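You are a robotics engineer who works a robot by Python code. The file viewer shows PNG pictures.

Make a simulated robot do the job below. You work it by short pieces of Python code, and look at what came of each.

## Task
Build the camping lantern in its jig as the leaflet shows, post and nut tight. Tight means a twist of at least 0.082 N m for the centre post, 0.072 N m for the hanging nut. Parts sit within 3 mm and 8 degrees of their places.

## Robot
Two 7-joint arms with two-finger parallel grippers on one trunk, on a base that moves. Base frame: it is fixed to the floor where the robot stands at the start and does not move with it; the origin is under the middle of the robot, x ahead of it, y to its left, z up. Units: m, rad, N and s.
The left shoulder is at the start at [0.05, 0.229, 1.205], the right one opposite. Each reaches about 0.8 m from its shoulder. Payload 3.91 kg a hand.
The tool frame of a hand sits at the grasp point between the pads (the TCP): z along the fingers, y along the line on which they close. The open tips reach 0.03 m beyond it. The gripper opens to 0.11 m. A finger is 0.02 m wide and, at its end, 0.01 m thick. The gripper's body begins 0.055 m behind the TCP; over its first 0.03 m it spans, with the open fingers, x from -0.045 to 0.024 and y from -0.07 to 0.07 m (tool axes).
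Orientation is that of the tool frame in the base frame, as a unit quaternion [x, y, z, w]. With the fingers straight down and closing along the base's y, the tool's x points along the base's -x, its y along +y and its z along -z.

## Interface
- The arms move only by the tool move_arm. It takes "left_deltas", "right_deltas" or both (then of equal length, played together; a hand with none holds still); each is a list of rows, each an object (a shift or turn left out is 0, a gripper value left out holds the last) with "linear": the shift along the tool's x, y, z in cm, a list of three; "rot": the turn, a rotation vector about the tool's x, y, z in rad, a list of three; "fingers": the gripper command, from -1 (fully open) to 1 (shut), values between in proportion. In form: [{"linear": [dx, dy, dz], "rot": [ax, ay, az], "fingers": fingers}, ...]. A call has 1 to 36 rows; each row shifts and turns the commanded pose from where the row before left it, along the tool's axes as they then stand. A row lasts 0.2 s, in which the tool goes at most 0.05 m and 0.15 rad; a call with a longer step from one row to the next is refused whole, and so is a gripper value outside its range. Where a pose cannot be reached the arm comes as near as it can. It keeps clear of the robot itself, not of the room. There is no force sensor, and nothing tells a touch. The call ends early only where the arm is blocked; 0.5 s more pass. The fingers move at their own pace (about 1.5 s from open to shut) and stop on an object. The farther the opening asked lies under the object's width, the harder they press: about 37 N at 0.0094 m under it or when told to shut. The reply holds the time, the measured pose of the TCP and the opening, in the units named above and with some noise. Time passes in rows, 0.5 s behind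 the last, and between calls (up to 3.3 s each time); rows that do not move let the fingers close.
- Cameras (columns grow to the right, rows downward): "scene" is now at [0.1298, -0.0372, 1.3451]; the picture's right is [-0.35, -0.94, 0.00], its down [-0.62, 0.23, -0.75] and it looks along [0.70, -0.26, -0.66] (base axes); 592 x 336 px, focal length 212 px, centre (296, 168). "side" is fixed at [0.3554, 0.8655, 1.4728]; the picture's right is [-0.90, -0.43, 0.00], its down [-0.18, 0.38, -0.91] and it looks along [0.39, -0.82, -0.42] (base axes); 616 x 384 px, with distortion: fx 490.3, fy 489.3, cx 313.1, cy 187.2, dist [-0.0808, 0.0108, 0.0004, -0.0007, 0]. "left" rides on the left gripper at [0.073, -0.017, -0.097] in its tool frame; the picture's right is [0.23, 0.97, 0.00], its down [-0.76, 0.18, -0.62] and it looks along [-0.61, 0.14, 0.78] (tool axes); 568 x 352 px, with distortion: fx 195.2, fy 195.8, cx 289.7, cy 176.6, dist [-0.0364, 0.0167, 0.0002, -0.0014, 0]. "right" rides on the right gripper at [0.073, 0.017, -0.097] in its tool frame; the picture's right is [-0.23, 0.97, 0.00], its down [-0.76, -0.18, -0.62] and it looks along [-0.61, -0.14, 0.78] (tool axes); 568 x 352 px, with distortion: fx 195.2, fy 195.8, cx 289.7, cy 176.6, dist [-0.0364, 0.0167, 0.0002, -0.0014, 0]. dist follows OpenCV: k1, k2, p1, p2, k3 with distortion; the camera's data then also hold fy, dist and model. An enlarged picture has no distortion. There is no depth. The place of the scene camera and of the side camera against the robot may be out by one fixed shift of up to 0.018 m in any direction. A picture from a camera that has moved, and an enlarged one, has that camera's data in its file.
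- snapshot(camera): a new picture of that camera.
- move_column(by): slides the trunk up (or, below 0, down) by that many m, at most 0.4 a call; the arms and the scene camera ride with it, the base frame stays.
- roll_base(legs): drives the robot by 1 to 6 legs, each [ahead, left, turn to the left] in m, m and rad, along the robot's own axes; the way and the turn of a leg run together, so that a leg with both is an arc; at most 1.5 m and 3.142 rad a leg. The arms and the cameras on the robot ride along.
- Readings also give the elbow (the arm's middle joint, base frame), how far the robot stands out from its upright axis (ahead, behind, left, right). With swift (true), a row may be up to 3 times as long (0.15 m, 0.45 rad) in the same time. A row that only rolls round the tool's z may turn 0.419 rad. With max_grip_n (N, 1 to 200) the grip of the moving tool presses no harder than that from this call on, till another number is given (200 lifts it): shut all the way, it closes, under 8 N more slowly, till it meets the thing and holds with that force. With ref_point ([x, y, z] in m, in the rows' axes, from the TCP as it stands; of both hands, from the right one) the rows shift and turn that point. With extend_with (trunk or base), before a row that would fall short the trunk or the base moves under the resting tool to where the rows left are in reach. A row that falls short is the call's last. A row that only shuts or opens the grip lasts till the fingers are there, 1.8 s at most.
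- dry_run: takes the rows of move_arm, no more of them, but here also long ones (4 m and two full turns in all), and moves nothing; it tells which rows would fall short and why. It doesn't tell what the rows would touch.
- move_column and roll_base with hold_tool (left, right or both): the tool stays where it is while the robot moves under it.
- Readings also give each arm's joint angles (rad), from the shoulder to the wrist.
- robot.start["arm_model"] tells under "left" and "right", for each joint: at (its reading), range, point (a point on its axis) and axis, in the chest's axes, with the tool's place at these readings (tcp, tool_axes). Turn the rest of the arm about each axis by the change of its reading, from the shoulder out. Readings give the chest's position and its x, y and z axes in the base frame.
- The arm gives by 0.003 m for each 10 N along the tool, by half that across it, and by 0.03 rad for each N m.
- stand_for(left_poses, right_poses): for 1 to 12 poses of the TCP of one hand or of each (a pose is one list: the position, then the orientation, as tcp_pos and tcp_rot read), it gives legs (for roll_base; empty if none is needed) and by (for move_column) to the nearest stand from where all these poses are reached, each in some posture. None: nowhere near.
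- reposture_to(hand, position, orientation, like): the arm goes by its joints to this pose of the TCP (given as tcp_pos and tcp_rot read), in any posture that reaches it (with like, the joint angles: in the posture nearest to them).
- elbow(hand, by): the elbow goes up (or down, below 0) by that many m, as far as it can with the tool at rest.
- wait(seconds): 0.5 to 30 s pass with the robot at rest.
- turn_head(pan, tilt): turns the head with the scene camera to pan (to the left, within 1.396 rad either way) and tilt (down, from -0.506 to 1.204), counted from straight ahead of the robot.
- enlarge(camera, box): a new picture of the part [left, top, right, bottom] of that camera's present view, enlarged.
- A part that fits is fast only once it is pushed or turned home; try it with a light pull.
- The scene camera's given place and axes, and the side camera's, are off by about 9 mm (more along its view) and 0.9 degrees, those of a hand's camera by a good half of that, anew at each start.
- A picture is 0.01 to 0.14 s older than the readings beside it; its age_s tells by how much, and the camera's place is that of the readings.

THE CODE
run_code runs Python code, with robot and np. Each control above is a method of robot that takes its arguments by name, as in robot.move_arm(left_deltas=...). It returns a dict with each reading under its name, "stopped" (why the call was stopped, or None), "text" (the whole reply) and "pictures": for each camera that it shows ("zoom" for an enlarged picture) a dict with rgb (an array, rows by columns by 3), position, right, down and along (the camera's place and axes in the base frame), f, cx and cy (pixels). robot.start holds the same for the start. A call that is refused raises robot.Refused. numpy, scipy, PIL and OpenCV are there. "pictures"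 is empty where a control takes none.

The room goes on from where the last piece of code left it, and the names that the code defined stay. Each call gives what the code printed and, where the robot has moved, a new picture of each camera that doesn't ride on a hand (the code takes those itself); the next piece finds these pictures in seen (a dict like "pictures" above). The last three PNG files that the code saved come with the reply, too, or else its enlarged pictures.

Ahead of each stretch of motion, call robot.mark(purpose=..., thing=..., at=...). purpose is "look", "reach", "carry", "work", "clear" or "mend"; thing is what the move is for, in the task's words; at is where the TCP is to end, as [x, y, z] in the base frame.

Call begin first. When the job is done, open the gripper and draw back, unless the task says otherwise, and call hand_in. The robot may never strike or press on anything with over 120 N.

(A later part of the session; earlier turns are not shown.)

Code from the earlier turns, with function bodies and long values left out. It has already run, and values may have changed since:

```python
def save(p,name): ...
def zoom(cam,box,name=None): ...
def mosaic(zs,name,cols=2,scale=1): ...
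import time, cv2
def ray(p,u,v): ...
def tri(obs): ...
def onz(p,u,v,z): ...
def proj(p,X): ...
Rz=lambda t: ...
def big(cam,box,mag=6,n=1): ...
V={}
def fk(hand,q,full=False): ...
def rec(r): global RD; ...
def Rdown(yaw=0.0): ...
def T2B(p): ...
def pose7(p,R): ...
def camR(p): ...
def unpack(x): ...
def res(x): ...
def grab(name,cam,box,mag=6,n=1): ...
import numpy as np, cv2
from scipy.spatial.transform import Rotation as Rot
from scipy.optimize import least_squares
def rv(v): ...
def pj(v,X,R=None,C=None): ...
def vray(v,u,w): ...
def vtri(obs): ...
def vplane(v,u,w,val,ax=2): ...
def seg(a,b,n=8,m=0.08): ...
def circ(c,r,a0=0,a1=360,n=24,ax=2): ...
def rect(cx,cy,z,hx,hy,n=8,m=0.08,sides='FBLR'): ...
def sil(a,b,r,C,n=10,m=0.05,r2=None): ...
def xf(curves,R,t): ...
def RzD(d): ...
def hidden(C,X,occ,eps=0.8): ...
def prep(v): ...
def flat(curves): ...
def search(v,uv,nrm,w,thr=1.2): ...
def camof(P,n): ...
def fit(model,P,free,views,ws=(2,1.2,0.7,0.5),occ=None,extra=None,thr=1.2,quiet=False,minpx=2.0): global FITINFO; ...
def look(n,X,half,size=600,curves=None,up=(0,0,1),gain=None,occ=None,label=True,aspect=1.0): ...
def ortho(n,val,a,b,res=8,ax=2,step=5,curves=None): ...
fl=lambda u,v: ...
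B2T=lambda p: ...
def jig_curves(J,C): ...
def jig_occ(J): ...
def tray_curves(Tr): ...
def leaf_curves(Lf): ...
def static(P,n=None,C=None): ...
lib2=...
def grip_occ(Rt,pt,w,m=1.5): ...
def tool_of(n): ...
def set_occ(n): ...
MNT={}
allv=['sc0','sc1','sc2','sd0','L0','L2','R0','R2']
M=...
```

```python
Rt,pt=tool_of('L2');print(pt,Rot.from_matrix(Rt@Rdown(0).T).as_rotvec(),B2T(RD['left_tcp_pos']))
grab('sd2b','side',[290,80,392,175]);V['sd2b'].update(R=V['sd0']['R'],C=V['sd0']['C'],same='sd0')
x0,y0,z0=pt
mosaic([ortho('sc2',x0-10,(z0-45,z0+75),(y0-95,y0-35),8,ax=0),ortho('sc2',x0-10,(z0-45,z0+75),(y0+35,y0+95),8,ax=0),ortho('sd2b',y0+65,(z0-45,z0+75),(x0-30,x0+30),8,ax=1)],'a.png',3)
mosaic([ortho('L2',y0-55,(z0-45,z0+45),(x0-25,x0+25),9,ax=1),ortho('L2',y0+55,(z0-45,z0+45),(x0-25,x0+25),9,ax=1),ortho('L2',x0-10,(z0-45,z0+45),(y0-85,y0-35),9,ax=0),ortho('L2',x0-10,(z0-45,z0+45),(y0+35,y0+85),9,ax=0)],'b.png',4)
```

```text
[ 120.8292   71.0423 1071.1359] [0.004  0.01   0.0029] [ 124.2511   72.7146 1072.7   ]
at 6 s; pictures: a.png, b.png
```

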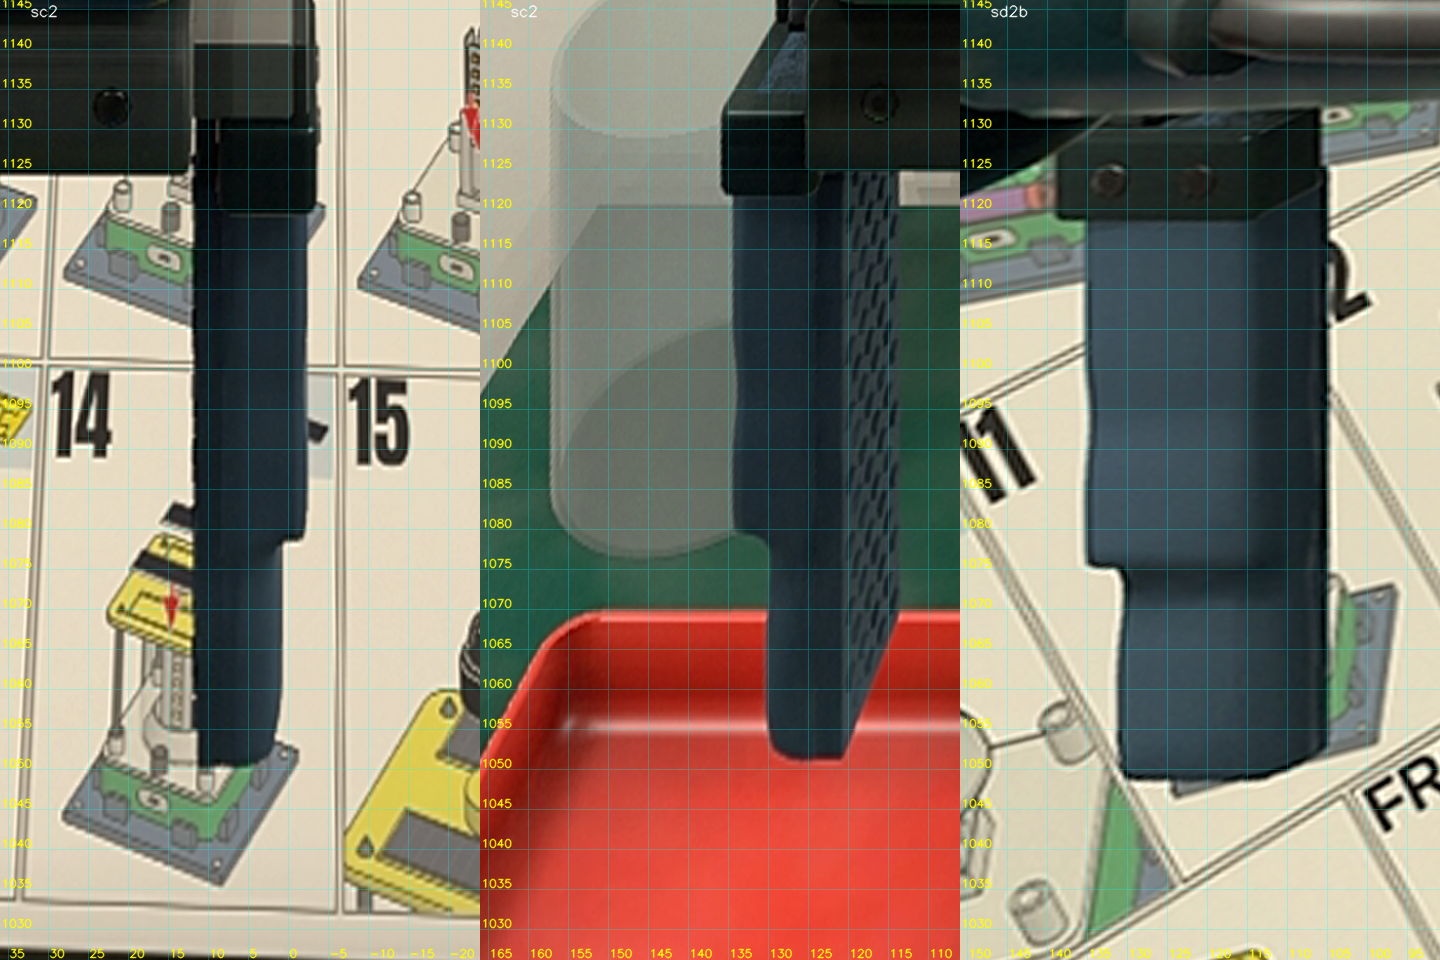

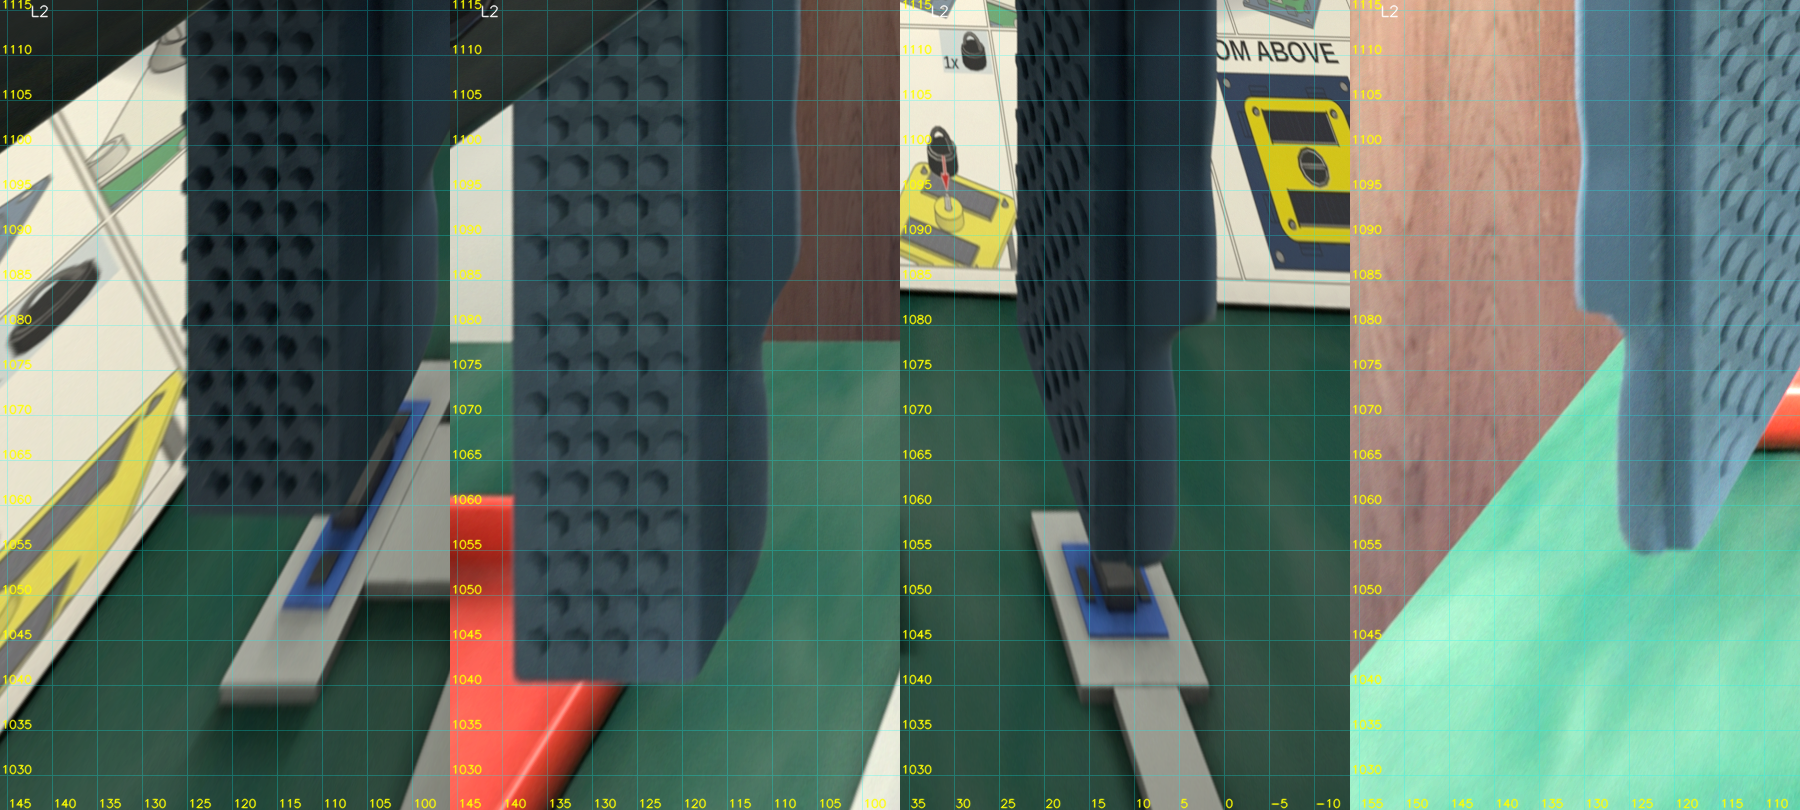

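```python
lib2+=r'''
def PR(p): return rv(np.radians([p[3],p[4],0]))@RzD(p[5])
RD0=np.array([[-1,0,0],[0,1,0],[0,0,-1.]])
def pad_curves(w,hw=10,z0=-30,near=True):
    cs=[]
    for s in(1,-1):
        y=s*w/2;cs+=[seg((-hw,y,z0),(-hw,y,28),16,.02),seg((-hw,y,30),(hw,y,30),8,.15)]
        if near: cs+=[seg((hw,y,z0),(hw,y,28),16,.02)]
    return cs
'''
open('vlib2.py','w').write(lib2);exec(lib2)
# pad corners picked from the plane views, as a start
def gm(P,n,C):
    p=P['tool'];return xf(pad_curves(P['w'][0],P['w'][1]),PR(p)@RD0,p[:3])
a=pj(V['L2'],[[138.7,y0+55,1040.4],[118.3,y0+55,1040.4],[138.7,y0+55,1100],[125,y0-55,1059],[125,y0-55,1095],[x0-10,15,1054]])
loc=np.array([[-10,55.1,30],[10,55.1,30],[-10,55.1,-28],[-10,-55.1,30],[-10,-55.1,-10],[10,-55.1,30]])
def rr(p):
    u=pj(V['L2'],loc@(PR(np.r_[p,0,0,-0.3])@RD0).T+p[:3]);return (u-a)[[0,1,3,5]].ravel()
s=least_squares(rr,pt);print(s.x,s.fun)
G={'tool':np.r_[s.x,0,0,-0.3],'w':np.array([110.2,10])}
oc=V['L2'].pop('occ')
G=fit(gm,G,{'tool':[3,3,3,.5,.5,.5]},['L2'],ws=(1,.7,.4,.3),thr=.6);print(G,FITINFO['sd'])
V['L2']['occ']=[]
p=G['tool'];Rt=PR(p)@RD0
mosaic([look('L2',p[:3]+Rt@[0,55,5],30,600,gm(G,0,0)),look('L2',p[:3]+Rt@[0,-55,5],30,600,gm(G,0,0)),look('sc2',p[:3]+Rt@[0,55,5],30,600,gm(G,0,0)),look('sc2',p[:3]+Rt@[0,-55,5],30,600,gm(G,0,0)),look('sd2b',p[:3]+Rt@[0,55,5],30,600,gm(G,0,0)),look('sd2b',p[:3]+Rt@[0,-55,5],30,600,gm(G,0,0))],'a.png',3)
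V['L2']['occ']=oc
```

```text
[ 124.5372   67.3687 1076.4824] [-1.9558  1.5778  0.5597 -1.6673  3.3126  5.5335 -1.9268 -4.8764]
L2 n=72/80 med=0.06mm
{'tool': array([ 124.4964,   67.1767, 1076.9822,   -0.0326,    0.0023,    0.0708]), 'w': array([110.2,  10. ])} {'tool': array([0.088 , 0.1343, 0.1733, 0.1332, 0.2047, 0.2045])}
at 6 s; pictures: a.png
```

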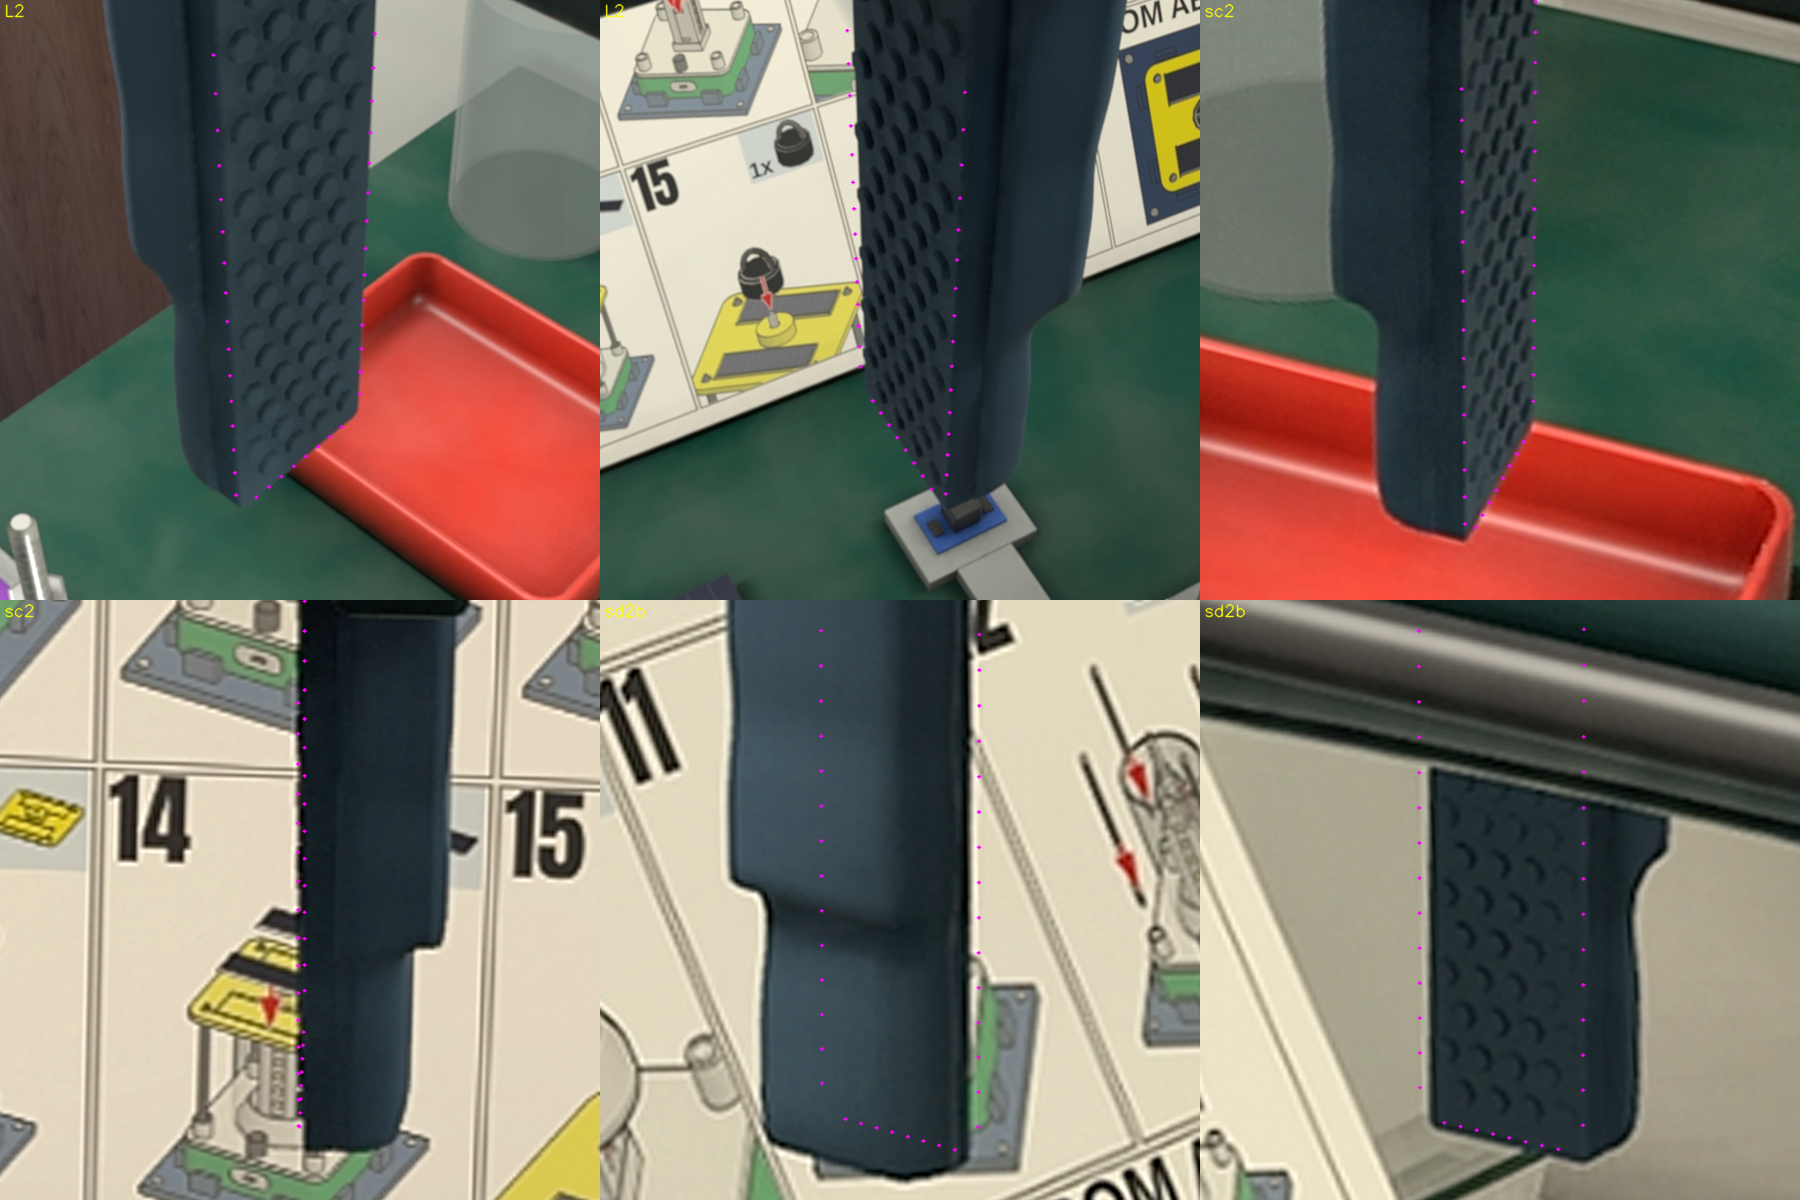

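```python
lib3=r'''
# ---- part models; local frame = orientation as built, origin at the bottom centre; pose = [x,y,z,tiltx,tilty,yaw] (mm, deg) ----
I3=np.eye(3)
def boxc(cx,cy,z0,z1,hx,hy,n=5,bottom=True):
    cs=rect(cx,cy,z1,hx,hy,n,.15)+(rect(cx,cy,z0,hx,hy,n,.15) if bottom else [])
    return cs+[seg((cx+a*hx,cy+b*hy,z0),(cx+a*hx,cy+b*hy,z1),n,.2) for a in(1,-1) for b in(1,-1)]
def bo(cx,cy,z0,z1,hx,hy,m=.15): return ('box',I3,np.array([cx,cy,(z0+z1)/2]),(hx-m,hy-m,(z1-z0)/2-m))
def co(cx,cy,z0,z1,r,m=.2): return ('cyl',I3,np.array([cx,cy,(z0+z1)/2]),(r-m,(z1-z0)/2-m))
def sq(h,z,k=0.72,n=12): return [seg(RzD(90*i)@[h,-h*k,z],RzD(90*i)@[h,h*k,z],n,0) for i in range(4)]
def outer(h,z,C,k=0.75,n=12,far=True):
    return [c for i,c in enumerate(sq(h,z,k,n))]
def m_base(d,C):
    h,zr,zf,rb,zb,rs,zs_,px,py,yr,ys,zc=d
    cs=sq(h,zr)+[circ((0,0,zb),rb,n=16)]+sil((0,0,zf),(0,0,zb),rb,C,8)+sil((0,0,zb),(0,0,zs_-2),rs,C,6)+[circ((0,0,zs_),rs-.8,n=10)]
    for s in(1,-1):
        for a in(1,-1):
            for b in(1,-1): cs+=[seg((s*px+a*1.2,py+b*2,zf),(s*px+a*1.2,py+b*4.5,zf),2,0),seg((s*px+a*2,py+b*1.2,zf),(s*px+a*4.5,py+b*1.2,zf),2,0)]
        cs+=[seg((s*px-6,yr,zf),(s*px+6,yr,zf),4,.15)]+[seg((s*px+a*6,yr,zf),(s*px+a*6,yr,zc-3),4,.15) for a in(1,-1)]+[seg((s*px-6,yr-2,zc),(s*px+6,yr-2,zc),4,.15),seg((s*px-6,ys+2,zc),(s*px+6,ys+2,zc),4,.15)]
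    return cs
def o_base(d):
    h,zr,zf,rb,zb,rs,zs_=d[:7];return [co(0,0,0,zb,rb),co(0,0,0,zs_,rs,.9)]+[bo(a*(h-1.2),0,0,zr,1.2,h-3,.5) for a in(1,-1)]+[bo(0,a*(h-1.2),0,zr,h-3,1.2,.5) for a in(1,-1)]
def m_deck(d,C):
    h,zt,p,ro,ri,hs,rh,q,hq,xp,hp=d
    cs=sq(h,zt-.4)+[circ((0,0,zt),rh,n=12)]+sq(q,zt+hq,.8,6)+sq(q,zt,.8,6)+sil((xp,0,zt),(xp,0,zt+hp-1),2,C,4,.15)
    for a in(1,-1):
        for b in(1,-1): cs+=[circ((a*p,b*p,zt+hs),ro,n=16),circ((a*p,b*p,zt+hs),ri,n=12)]+sil((a*p,b*p,zt),(a*p,b*p,zt+hs),ro,C,4,.15)
    return cs
def o_deck(d):
    h,zt,p,ro,ri,hs,rh,q,hq,xp,hp=d;return [bo(0,0,zt-4,zt,h-.6,h-.6,.3)]+[co(a*p,b*p,zt,zt+hs,ro) for a in(1,-1) for b in(1,-1)]+[bo(a*(q-1),0,zt,zt+hq,1,q) for a in(1,-1)]+[bo(0,a*(q-1),zt,zt+hq,q,1) for a in(1,-1)]
def m_cap(d,C):
    h,zt,p,ri,rb,hb,rh=d
    return sq(h,zt-.4)+[circ((0,0,zt+hb),rh,n=14),circ((0,0,zt+hb),rb,n=24)]+[circ((a*p,b*p,zt),ri,n=14) for a in(1,-1) for b in(1,-1)]
def o_cap(d): return [bo(0,0,0,d[1],d[0]-.6,d[0]-.6,.3),co(0,0,d[1],d[1]+d[5],d[4])]
def m_pcb(d,C):
    hx,hy,t,q,hq=d;return rect(0,0,t,hx,hy,7,.1)+boxc(0,0,t,t+hq,q,q,3)
def o_pcb(d): return [bo(0,0,d[2],d[2]+d[4],d[3],d[3])]
def m_bat(d,C):   # origin on the axis at the can's centre, red end at -y
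    r,hl,yr=d;return sil((0,-hl,0),(0,hl,0),r,C,16)+[circ((0,y,0),rr,n=24,ax=1) for y,rr in((-hl+.3,r-.3),(hl-.3,r-.3),(yr,r))]
RX90=rv([np.pi/2,0,0])
def o_bat(d): return [('cyl',RX90,np.zeros(3),(d[0]-.5,d[1]-.4))]
def m_knob(d,C): return sil((0,0,0),(0,0,d[1]),d[0],C,5,.15)+[circ((0,0,d[1]-.3),d[0]-.2,n=18),circ((0,0,.3),d[0]-.2,n=18)]
def o_knob(d): return [co(0,0,0,d[1],d[0],.5)]
def m_post(d,C):  # flats face +-y
    af,h,r,H=d;rc=af/np.sqrt(3);Pn=[np.array([rc*np.cos(a),rc*np.sin(a),0]) for a in np.radians(np.arange(0,361,60))];z=np.array([0,0,1.])
    return [seg(p+z*1,p+z*h,20,.02) for p in Pn[:6]]+[seg(Pn[i]+z*k,Pn[i+1]+z*k,3,.25) for i in range(6) for k in(0,h)]+sil((0,0,h),(0,0,H-2),r,C,8)+[circ((0,0,H),r-.8,n=10)]
def o_post(d): return [('box',RzD(a),np.array([0,0,d[1]/2]),(d[0]/np.sqrt(3)/2-.05,d[0]/2-.1,d[1]/2-.1)) for a in(0,60,120)]+[co(0,0,d[1],d[3]-1,d[2],.3)]
def m_sink(d,C):
    q,H,qi,qc,qb=d;cs=[]
    for k in range(4):
        cs+=xf([seg((q,q,0),(q,q,H),16,.03),seg((q,-q,0),(q,q,0),6,.1),seg((qb,-qb,H),(qb,qb,H),5,.15),seg((qc,-qb,H),(qc,qb,H),5,.15)]+rect((q+qi)/2,(q+qi)/2,H,(q-qi)/2,(q-qi)/2,2,.3),RzD(90*k),0)
    return cs
def o_sink(d): return [bo(0,0,0,d[1]-4,d[0],d[0]),bo(0,0,0,d[1],d[3],d[3])]
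def m_strip(d,C):  # LEDs face -x
    hw,t,H,z1,dz,e=d;cs=[]
    for s in(1,-1):
        x=np.sign(C[0])*t/2*(1 if s*C[1]<hw else -1)
        cs+=[seg((x,s*hw,3),(x,s*hw,H-3),20,.02)]
    cs+=[seg((-np.sign(C[0])*t/2,-hw+2,H),(-np.sign(C[0])*t/2,hw-2,H),4,.1)]
    for k in range(5):
        z=z1+k*dz;x=-t/2-e
        cs+=[seg((x,-3,z+a),(x,3,z+a),2,.3) for a in(3,-3)]+[seg((x,a,z-3),(x,a,z+3),2,.3) for a in(3,-3)]
    return cs
def o_strip(d): return [bo(0,0,0,d[2],d[1]/2,d[0],.2)]
def m_rod(d,C): return sil((0,0,4),(0,0,d[1]-5),d[0],C,24,.02)+[circ((0,0,d[1]),1.4,n=8)]+sil((0,0,d[1]-4),(0,0,d[1]),d[0],C,3,.25,1.4)
def o_rod(d): return [co(0,0,3,d[1]-4,d[0],.3)]
def m_ring(d,C): return [circ((0,0,d[3]),d[0],n=40),circ((0,0,d[3]),d[1],n=40),circ((0,0,0.3),d[2],n=40)]
def o_ring(d): return [co(0,0,0,d[3]-1,d[1])]
def m_globe(d,C): return sil((0,0,0),(0,0,d[1]),d[0],C,24)+[circ((0,0,d[1]),d[0],n=40),circ((0,0,0),d[0],n=40)]
def o_globe(d): return []
def m_panel(d,C): return rect(0,0,d[2],d[0],d[1],14,.05)
def o_panel(d): return [bo(0,0,0,d[2],d[0],d[1])]
def m_nut(d,C):
    r,h=d[:2];Pn=[np.array([r*np.cos(a),r*np.sin(a),0]) for a in np.radians(np.arange(0,361,30))];z=np.array([0,0,1.])
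    return [seg(Pn[i]+z*k,Pn[i+1]+z*k,3,.25) for i in range(12) for k in(0,h)]+[seg(p,p+z*h,3,.2) for p in Pn[:12]]
def o_nut(d): return [co(0,0,0,d[1],d[0]*.966,.1)]
kind=lambda n:n.rstrip('0123456789')
def pcurves(P,name,C,pose=None):
    p=P[name] if pose is None else pose;R=PR(p);k=kind(name);return xf(globals()['m_'+k](P['d_'+k],(C-p[:3])@R),R,p[:3])
def pocc(P,name,pose=None):
    p=P[name] if pose is None else pose;R=PR(p);k=kind(name);return [(t,R@Q,R@c+p[:3],s) for t,Q,c,s in globals()['o_'+k](P['d_'+k])]
def holders(P):
    return [bo(139.2,y,810,828,5.3,11.3,0) for y in(87,45,3,-39)]+[bo(139.2,y,810,834.5,7.6,7.6,0) for y in(-186.5,-228.5,-270.5,-312.5)]
def scene_model(parts,st=True): return lambda P,n,C:(static(P) if st else [])+[c for k in parts for c in pcurves(P,k,C)]
def scene_occ(parts): return lambda P,n=None:jig_occ(P['jig'])+holders(P)+[o for k in parts for o in pocc(P,k)]
'''
open('vlib3.py','w').write(lib3);exec(lib3)
ZT=804.6
print(vtri([('sd0',935,1141),('sc2',129,1116)]),vtri([('sd0',237,620),('sc1',287,87)]),vtri([('sd0',1061,664),('sc2',1004,667)]))
M.update(d_base=np.array([55,31,3,7,32,3,47.5,26,-12.2,-33.5,33.5,23]),base=np.array([-13.3,181,ZT,0,0,182.]),
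 d_deck=np.array([55,10.5,43,6.7,4,12,3.5,16.2,8,-45.5,8]),deck=np.array([9.3,-287.2,ZT,0,0,178.]),
 d_cap=np.array([55,5.2,42.7,3.5,13.7,10,3.6]),cap=np.array([-10.9,-159,ZT,0,0,.6]),
 d_pcb=np.array([8,13,1.6,4.5,8]),pcb=np.array([232,-72,810,0,0,0.]),
 d_bat=np.array([9,32.5,-24]),bat1=np.array([118.4,287,819,0,0,0.]),bat2=np.array([159.5,287,819,0,0,0.]),
 d_knob=np.array([6.7,14]),knob=np.array([145,166.3,810,0,0,0.]),d_post=np.array([12,103,3,129]),post=np.array([139,213.5,810,0,0,0.]),
 d_sink=np.array([14,70,8.2,8.9,7.3]),sink=np.array([139.5,-85,810,0,0,-3.]),
 d_strip=np.array([7,1.6,79,20,11.8,.6]),**{'strip%d'%(i+1):np.array([139.2,y,810,0,0,0.]) for i,y in enumerate((87,45,3,-39))},
 d_rod=np.array([3,113.5]),**{'rod%d'%(i+1):np.array([140.5,y,810,0,0,0.]) for i,y in enumerate((-186.5,-228.5,-270.5,-312.5))},
 d_ring=np.array([24.2,26,33.2,18]),ring=np.array([*vtri([('sd0',935,1141),('sc2',129,1116)])[0][:2],ZT,0,0,0.]),
 d_globe=np.array([36.2,104]),globe=np.array([437,284,ZT,0,0,0.]),d_panel=np.array([12,34.5,2.5]),panel1=np.array([233,148,818.5,0,0,0.]),panel2=np.array([233,41,818.5,0,0,0.]),d_nut=np.array([15,16]),nut=np.array([141,-131,810,0,0,0.]))
ALL=['base','deck','cap','pcb','bat1','bat2','knob','post','sink','strip1','strip2','strip3','strip4','rod1','rod2','rod3','rod4','ring','globe','panel1','panel2','nut']
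oc=scene_occ(ALL)(M)
def show(items,name,cols=4,size=450,parts=None,P=None,aspect=1.0,st=False,over=True):
    P=P or M;ims=[]
    for n,X,hw in items:
        ps=parts if parts is not None else ALL
        if isinstance(X,str): X=P[X][:3]+[0,0,{'post':65,'strip':45,'sink':40,'rod':60,'globe':52,'base':18,'bat':0}.get(kind(X),8)]
        ims.append(look(n,X,hw,size,(lambda C:scene_model(ps,st)(P,n,C)) if over else None,occ=scene_occ(ps)(P),aspect=aspect))
    mosaic(ims,name,cols)
show([('sd0',k,h) for k,h in(('base',80),('deck',80),('pcb',25),('bat1',55),('knob',20),('post',70),('sink',50),('strip3',55),('ring',45),('globe',70),('panel1',50),('nut',30))],'a.png',size=420)
show([('sc2',k,h) for k,h in(('base',80),('deck',80),('pcb',25),('bat1',55),('knob',20),('post',70),('sink',50),('strip3',55),('ring',45),('rod1',70),('panel1',50),('nut',30))],'b.png',size=420)
```

```text
(array([ 13.3315, 294.2077, 823.3297]), array([0.53, 0.53])) (array([437.547 , 283.0768, 908.7869]), array([1.22, 1.22])) (array([233.0229, -69.471 , 822.0044]), array([0.54, 0.54]))
at 6 s; pictures: a.png, b.png
```

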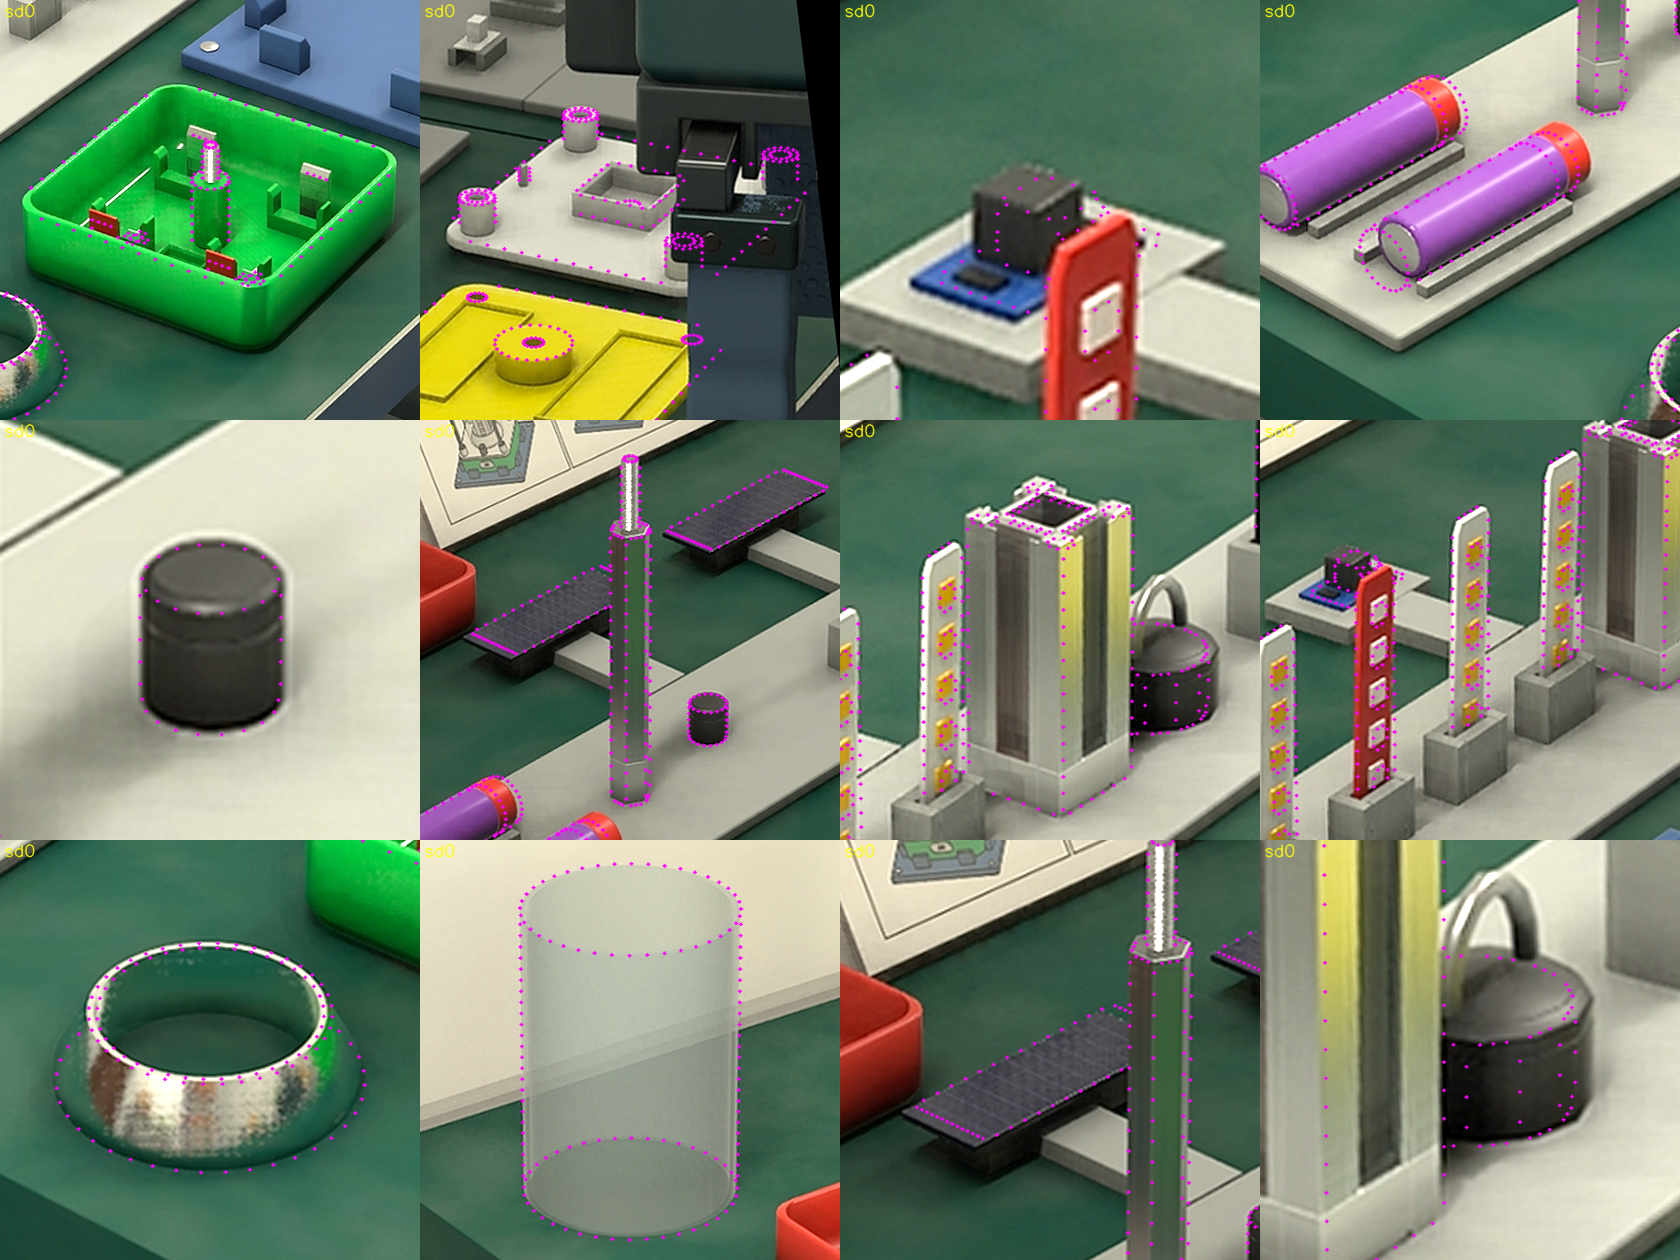

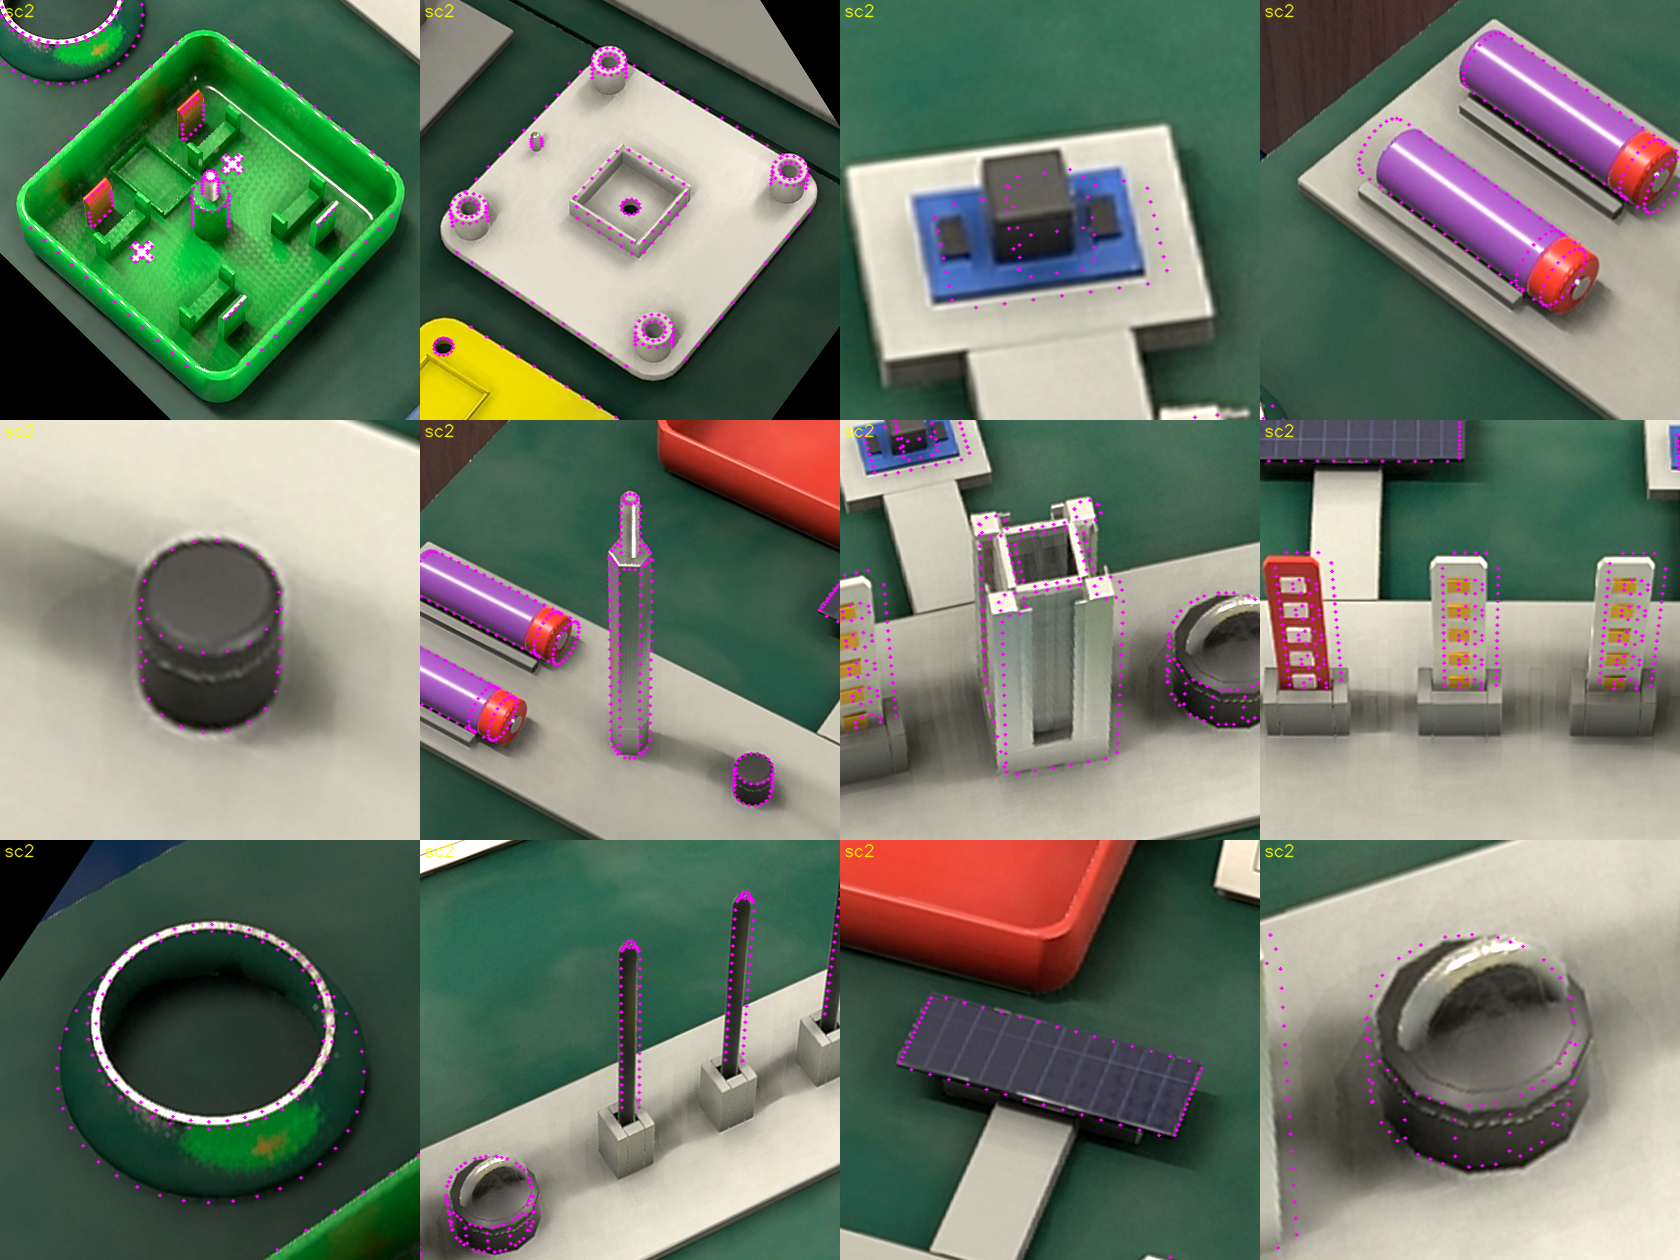

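```python
for i,y in enumerate((89.7,47.7,5.7,-36.3)): M['strip%d'%(i+1)][1]=y
M['sink'][1]=-82.7;M['pcb'][:3]=[233,-69.3,810.6];M['bat1'][1]=282.5;M['d_base'][-1]=26.5;M['nut'][1]=-132;M['d_base'][1]=32
for k in('panel1','panel2'): M[k][2]=817.5
for i in range(4): M['rod%d'%(i+1)][1]+=0.7
def holders(P):
    return [bo(139.2,y,810,828,5.3,11.3,0) for y in(89.7,47.7,5.7,-36.3)]+[bo(139.2,y,810,834.5,7.6,7.6,0) for y in(-185.8,-227.8,-269.8,-311.8)]
del V['sd2']['same'];V['sd0']['same']='sd2';V['sd2b']['same']='sd2';V['sd2']['R'],V['sd2']['C']=V['sd0']['R'],V['sd0']['C']
# left hand in the way in the scene views
Rt2,pt2=PR(G['tool'])@RD0,G['tool'][:3];Rm=Rt2.T@V['L2']['R'];tm=Rt2.T@(V['L2']['C']-pt2);MNT['left']=(Rm,tm);print(tm)
for n in('L0','L2'): set_occ(n)
V['sc2']['occ']=V['L2']['occ'];V['sc0']['occ']=V['L0']['occ'];V['sc1']['occ']=V['L0']['occ']
vw=['sc0','sc1','sc2','sd2','L0','L2']
groups={'base':['base'],'deck':['deck'],'cap':['cap'],'pcb':['pcb'],'bat':['bat1','bat2'],'knob':['knob'],'post':['post'],'sink':['sink'],'strip':['strip1','strip2','strip3','strip4'],'rod':['rod1','rod2','rod3','rod4'],'ring':['ring'],'globe':['globe'],'panel':['panel1','panel2'],'nut':['nut']}
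def sig(k):
    t=kind(k);return {'strip':[1,1,0,1,1,2],'rod':[1,1,0,1,1,0],'knob':[1,1,0,0,0,0],'ring':[1,1,0,0,0,0],'globe':[1,1,0,0,0,0],'bat':[1,2,.5,0,0,1],'pcb':[1,1,.7,0,0,3],'panel':[1,1,1,0,0,2]}.get(t,[1,1,0,0,0,4])
ocA=scene_occ(ALL)
for g,ks in groups.items():
    M=fit(scene_model(ks,False),M,{k:sig(k) for k in ks},vw,ws=(2,1.5,1),occ=ocA,quiet=True)
    M=fit(scene_model(ks,False),M,{**{k:sig(k) for k in ks},'d_'+g:0.7},vw,ws=(1.2,.8,.6),occ=ocA,quiet=True)
t0=time.time()
M=fit(scene_model(ALL),M,{'cam_R2':[5,5,5,3,3,3],'cam_R0':[5,5,5,3,3,3]},['R0','R2'],ws=(3,2,1.5,1),occ=ocA)
print(time.time()-t0)
for g,ks in groups.items(): print(g,M['d_'+g].round(1).tolist(),[M[k].round(1).tolist() for k in ks])
```

```text
[ 74.1429 -14.3502 -91.4833]
R0 n=136/154 med=0.16mm  R2 n=748/767 med=0.13mm
0.7837710380554199
base [54.6, 31.7, 4.3, 6.7, 31.6, 2.9, 48.1, 25.9, -12.1, -32.9, 34.1, 27.2] [[-13.3, 180.8, 804.6, 0.0, 0.0, 182.3]]
deck [54.6, 8.9, 42.8, 6.8, 4.1, 13.8, 3.4, 16.2, 9.0, -45.8, 8.0] [[9.9, -287.9, 804.6, 0.0, 0.0, 177.9]]
cap [54.6, 4.9, 42.8, 3.3, 13.9, 9.9, 3.5] [[-10.5, -159.4, 804.6, 0.0, 0.0, 0.7]]
pcb [8.3, 13.0, 1.5, 4.7, 9.1] [[233.3, -69.3, 811.0, 0.0, 0.0, 0.1]]
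bat [9.1, 31.7, -22.7] [[118.4, 281.4, 819.8, 0.0, 0.0, 0.1], [159.1, 289.0, 819.8, 0.0, 0.0, 0.0]]
knob [6.8, 14.1] [[144.9, 166.3, 810.0, 0.0, 0.0, 0.0]]
post [11.9, 103.6, 2.9, 129.7] [[139.3, 213.9, 810.0, 0.0, 0.0, -0.2]]
sink [14.0, 72.1, 8.3, 9.2, 7.2] [[139.0, -82.9, 810.0, 0.0, 0.0, -4.0]]
strip [7.0, 1.5, 80.6, 22.0, 12.0, 0.5] [[139.2, 89.5, 810.0, 0.0, -1.6, -0.8], [139.3, 47.9, 810.0, 0.1, -1.6, 2.8], [139.4, 6.0, 810.0, -0.1, -1.9, -0.6], [139.2, -35.6, 810.0, 0.1, -1.6, -1.0]]
rod [2.6, 113.1] [[139.4, -184.1, 810.0, 1.0, 1.0, 0.0], [139.4, -225.9, 810.0, 1.0, 1.0, 0.0], [139.6, -267.8, 810.0, 0.9, 0.8, 0.0], [139.5, -309.6, 810.0, 0.9, 0.8, 0.0]]
ring [23.9, 25.8, 33.1, 18.2] [[14.2, 294.4, 804.6, 0.0, 0.0, 0.0]]
globe [36.0, 103.3] [[437.6, 283.8, 804.6, 0.0, 0.0, 0.0]]
panel [12.1, 35.1, 2.4] [[235.5, 149.1, 816.5, 0.0, 0.0, -0.2], [235.6, 39.9, 816.2, 0.0, 0.0, -0.2]]
nut [15.1, 16.6] [[139.5, -132.4, 810.0, 0.0, 0.0, -0.4]]
at 6 s; pictures: none, as the robot has not moved
```

```python
vw=['sc0','sc1','sc2','sd2','sd0','sd2b','L0','L2','R0','R2']
M['tool2']=G['tool'].copy();M['pad']=np.array([110.2,9.3]);M['zt']=np.array([ZT])
def gmodel(P,n,C):
    g=xf(pad_curves(*P['pad']),PR(P['tool2'])@RD0,P['tool2'][:3])
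    if n=='sd2b': return g[3:]
    if n=='sd0': return leaf_curves(P['leaf'])
    cs=scene_model(ALL)(P,n,C)
    return cs
def pmodel(P,n,C):
    g=xf(pad_curves(*P['pad']),PR(P['tool2'])@RD0,P['tool2'][:3])
    return {'sd2p':g[3:],'L2p':g,'sc2p':g[:3]}[n]
for n,s_ in(('sd2p','sd2b'),('L2p','L2'),('sc2p','sc2')):
    V[n]={k:v for k,v in V[s_].items() if k!='occ'};V[n]['same']=V[s_].get('same',s_)
model=lambda P,n,C:pmodel(P,n,C) if n[-1]=='p' else gmodel(P,n,C)
ontray=['knob','post','sink','nut']+groups['strip']+groups['rod'];ontable=['base','deck','cap','ring','globe']
ex=lambda P:[(P[k][2]-P['tray'][4])/0.05 for k in ontray]+[(P[k][2]-P['zt'][0])/0.05 for k in ontable]
free={'cam_'+n:[3,3,3,2,2,2] for n in('sc0','sc1','sc2','sd2','L0','L2','R0','R2')}
free.update({'edge':1,'tray':1,'leaf':[2,2,2,1,1,2,2],'jig':[0,.5,0,.5,.5,.5,.5,.5,.5,.5,.5,.5],'zt':.3,'tool2':[2,2,2,.5,.5,.5],'pad':[1,1]})
for g,ks in groups.items():
    free['d_'+g]=.5
    for k in ks: s_=list(sig(k));s_[2]=1;free[k]=s_
t0=time.time()
M=fit(model,M,free,['sc0','sc1','sc2','sd2','sd0','L0','L2','R0','R2','sd2p','L2p','sc2p'],ws=(1.0,.6),occ=lambda P,n:[] if n[-1]=='p' else ocA(P),extra=ex)
print(time.time()-t0,FITINFO['cam'])
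for k in('jig','tray','leaf','edge','zt','tool2','pad'): print(k,M[k].round(2).tolist())
for g,ks in groups.items(): print(g,M['d_'+g].round(1).tolist(),[M[k].round(1).tolist() for k in ks])
show([('sd2',k,h) for k,h in(('base',80),('deck',80),('sink',50),('strip3',55))]+[('sc2',k,h) for k,h in(('base',80),('deck',80),('pcb',25),('rod1',70))]+[('L2',k,h) for k,h in(('post',70),('bat1',50),('sink',40),('strip3',35))],'a.png',size=420)
```

```text
sc0 n=2440/2472 med=0.19mm  sc1 n=2353/2384 med=0.15mm  sc2 n=2415/2442 med=0.11mm  sd2 n=2350/2383 med=0.11mm  sd0 n=89/89 med=0.08mm  L0 n=668/691 med=0.17mm  L2 n=1534/1587 med=0.09mm  R0 n=126/142 med=0.15mm  R2 n=736/758 med=0.10mm  sd2p n=32/40 med=0.07mm  L2p n=80/80 med=0.06mm  sc2p n=40/40 med=0.07mm
28.172218322753906 {'cam_sc0': array([ 0.3423,  0.5042,  0.206 ,  0.0707, -0.2952,  0.495 ]), 'cam_sc1': array([-0.0003,  0.4075,  0.0148,  0.1364,  0.0219,  0.3086]), 'cam_sc2': array([ 0.1112, -0.374 ,  0.051 , -0.1857, -0.0729, -0.1666]), 'cam_sd2': array([ 0.1791,  1.0922,  0.4622, -0.0728,  0.3097,  1.2603]), 'cam_L0': array([-0.4175,  3.519 , -0.1666,  1.0491,  0.3014,  1.2651]), 'cam_L2': array([ 0.4266, -0.1877,  0.2147, -0.0798, -0.1375, -0.0688]), 'cam_R0': array([ 0.1852, -0.3468,  0.1261, -0.126 , -0.1681, -0.0595]), 'cam_R2': array([-0.1171,  1.1596, -0.0717,  0.3211, -0.0768,  0.4349])}
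jig [812.5, 74.57, 65.7, 55.34, 63.56, 22.06, 41.59, 15.99, 4.27, 5.67, 3.83, 0.86]
tray [99.29, 178.87, -332.93, 333.35, 810.16]
leaf [312.01, 130.43, 810.11, -1.85, 30.11, 418.09, 298.81]
edge [-101.69, 804.48]
zt [804.6]
tool2 [124.68, 67.12, 1076.14, 0.09, 0.05, -0.25]
pad [110.9, 9.67]
base [54.6, 31.7, 4.4, 6.7, 31.5, 2.9, 48.2, 25.9, -12.1, -32.9, 34.2, 27.2] [[-13.3, 180.8, 804.6, 0.0, 0.0, 182.3]]
deck [54.6, 9.0, 42.8, 6.8, 4.1, 13.8, 3.4, 16.1, 9.0, -45.8, 8.0] [[9.9, -287.9, 804.6, 0.0, 0.0, 177.9]]
cap [54.6, 5.0, 42.8, 3.4, 14.0, 9.9, 3.5] [[-10.5, -159.4, 804.6, 0.0, 0.0, 0.7]]
pcb [8.6, 12.9, 1.4, 4.6, 9.4] [[233.8, -69.5, 810.4, 0.0, 0.0, 0.0]]
bat [9.0, 31.7, -22.6] [[118.5, 281.6, 819.7, 0.0, 0.0, 0.1], [159.1, 289.2, 819.7, 0.0, 0.0, -0.1]]
knob [6.8, 13.9] [[145.0, 166.4, 810.2, 0.0, 0.0, 0.0]]
post [11.9, 103.4, 2.9, 129.5] [[139.4, 214.0, 810.2, 0.0, 0.0, -0.4]]
sink [14.0, 71.9, 8.2, 9.2, 7.2] [[139.0, -82.9, 810.2, 0.0, 0.0, -3.9]]
strip [7.1, 1.4, 80.4, 21.9, 12.0, 0.5] [[139.3, 89.6, 810.2, 0.0, -1.6, -1.2], [139.3, 47.9, 810.2, 0.0, -1.6, 0.7], [139.4, 6.0, 810.2, 0.0, -1.7, -0.9], [139.3, -35.7, 810.2, 0.0, -1.7, -1.3]]
rod [2.6, 112.7] [[139.4, -184.1, 810.2, 1.2, 1.1, 0.0], [139.4, -225.8, 810.2, 1.1, 1.1, 0.0], [139.5, -267.7, 810.2, 1.1, 1.1, 0.0], [139.4, -309.4, 810.2, 1.1, 1.0, 0.0]]
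ring [23.9, 25.8, 33.1, 18.2] [[14.2, 294.5, 804.6, 0.0, 0.0, 0.0]]
globe [36.0, 102.9] [[438.1, 284.0, 804.6, 0.0, 0.0, 0.0]]
panel [12.1, 35.1, 2.4] [[235.6, 149.2, 816.3, 0.0, 0.0, -0.1], [235.8, 40.0, 816.1, 0.0, 0.0, -0.1]]
nut [15.1, 16.3] [[139.5, -132.4, 810.2, 0.0, 0.0, 1.0]]
at 6 s; pictures: a.png
```

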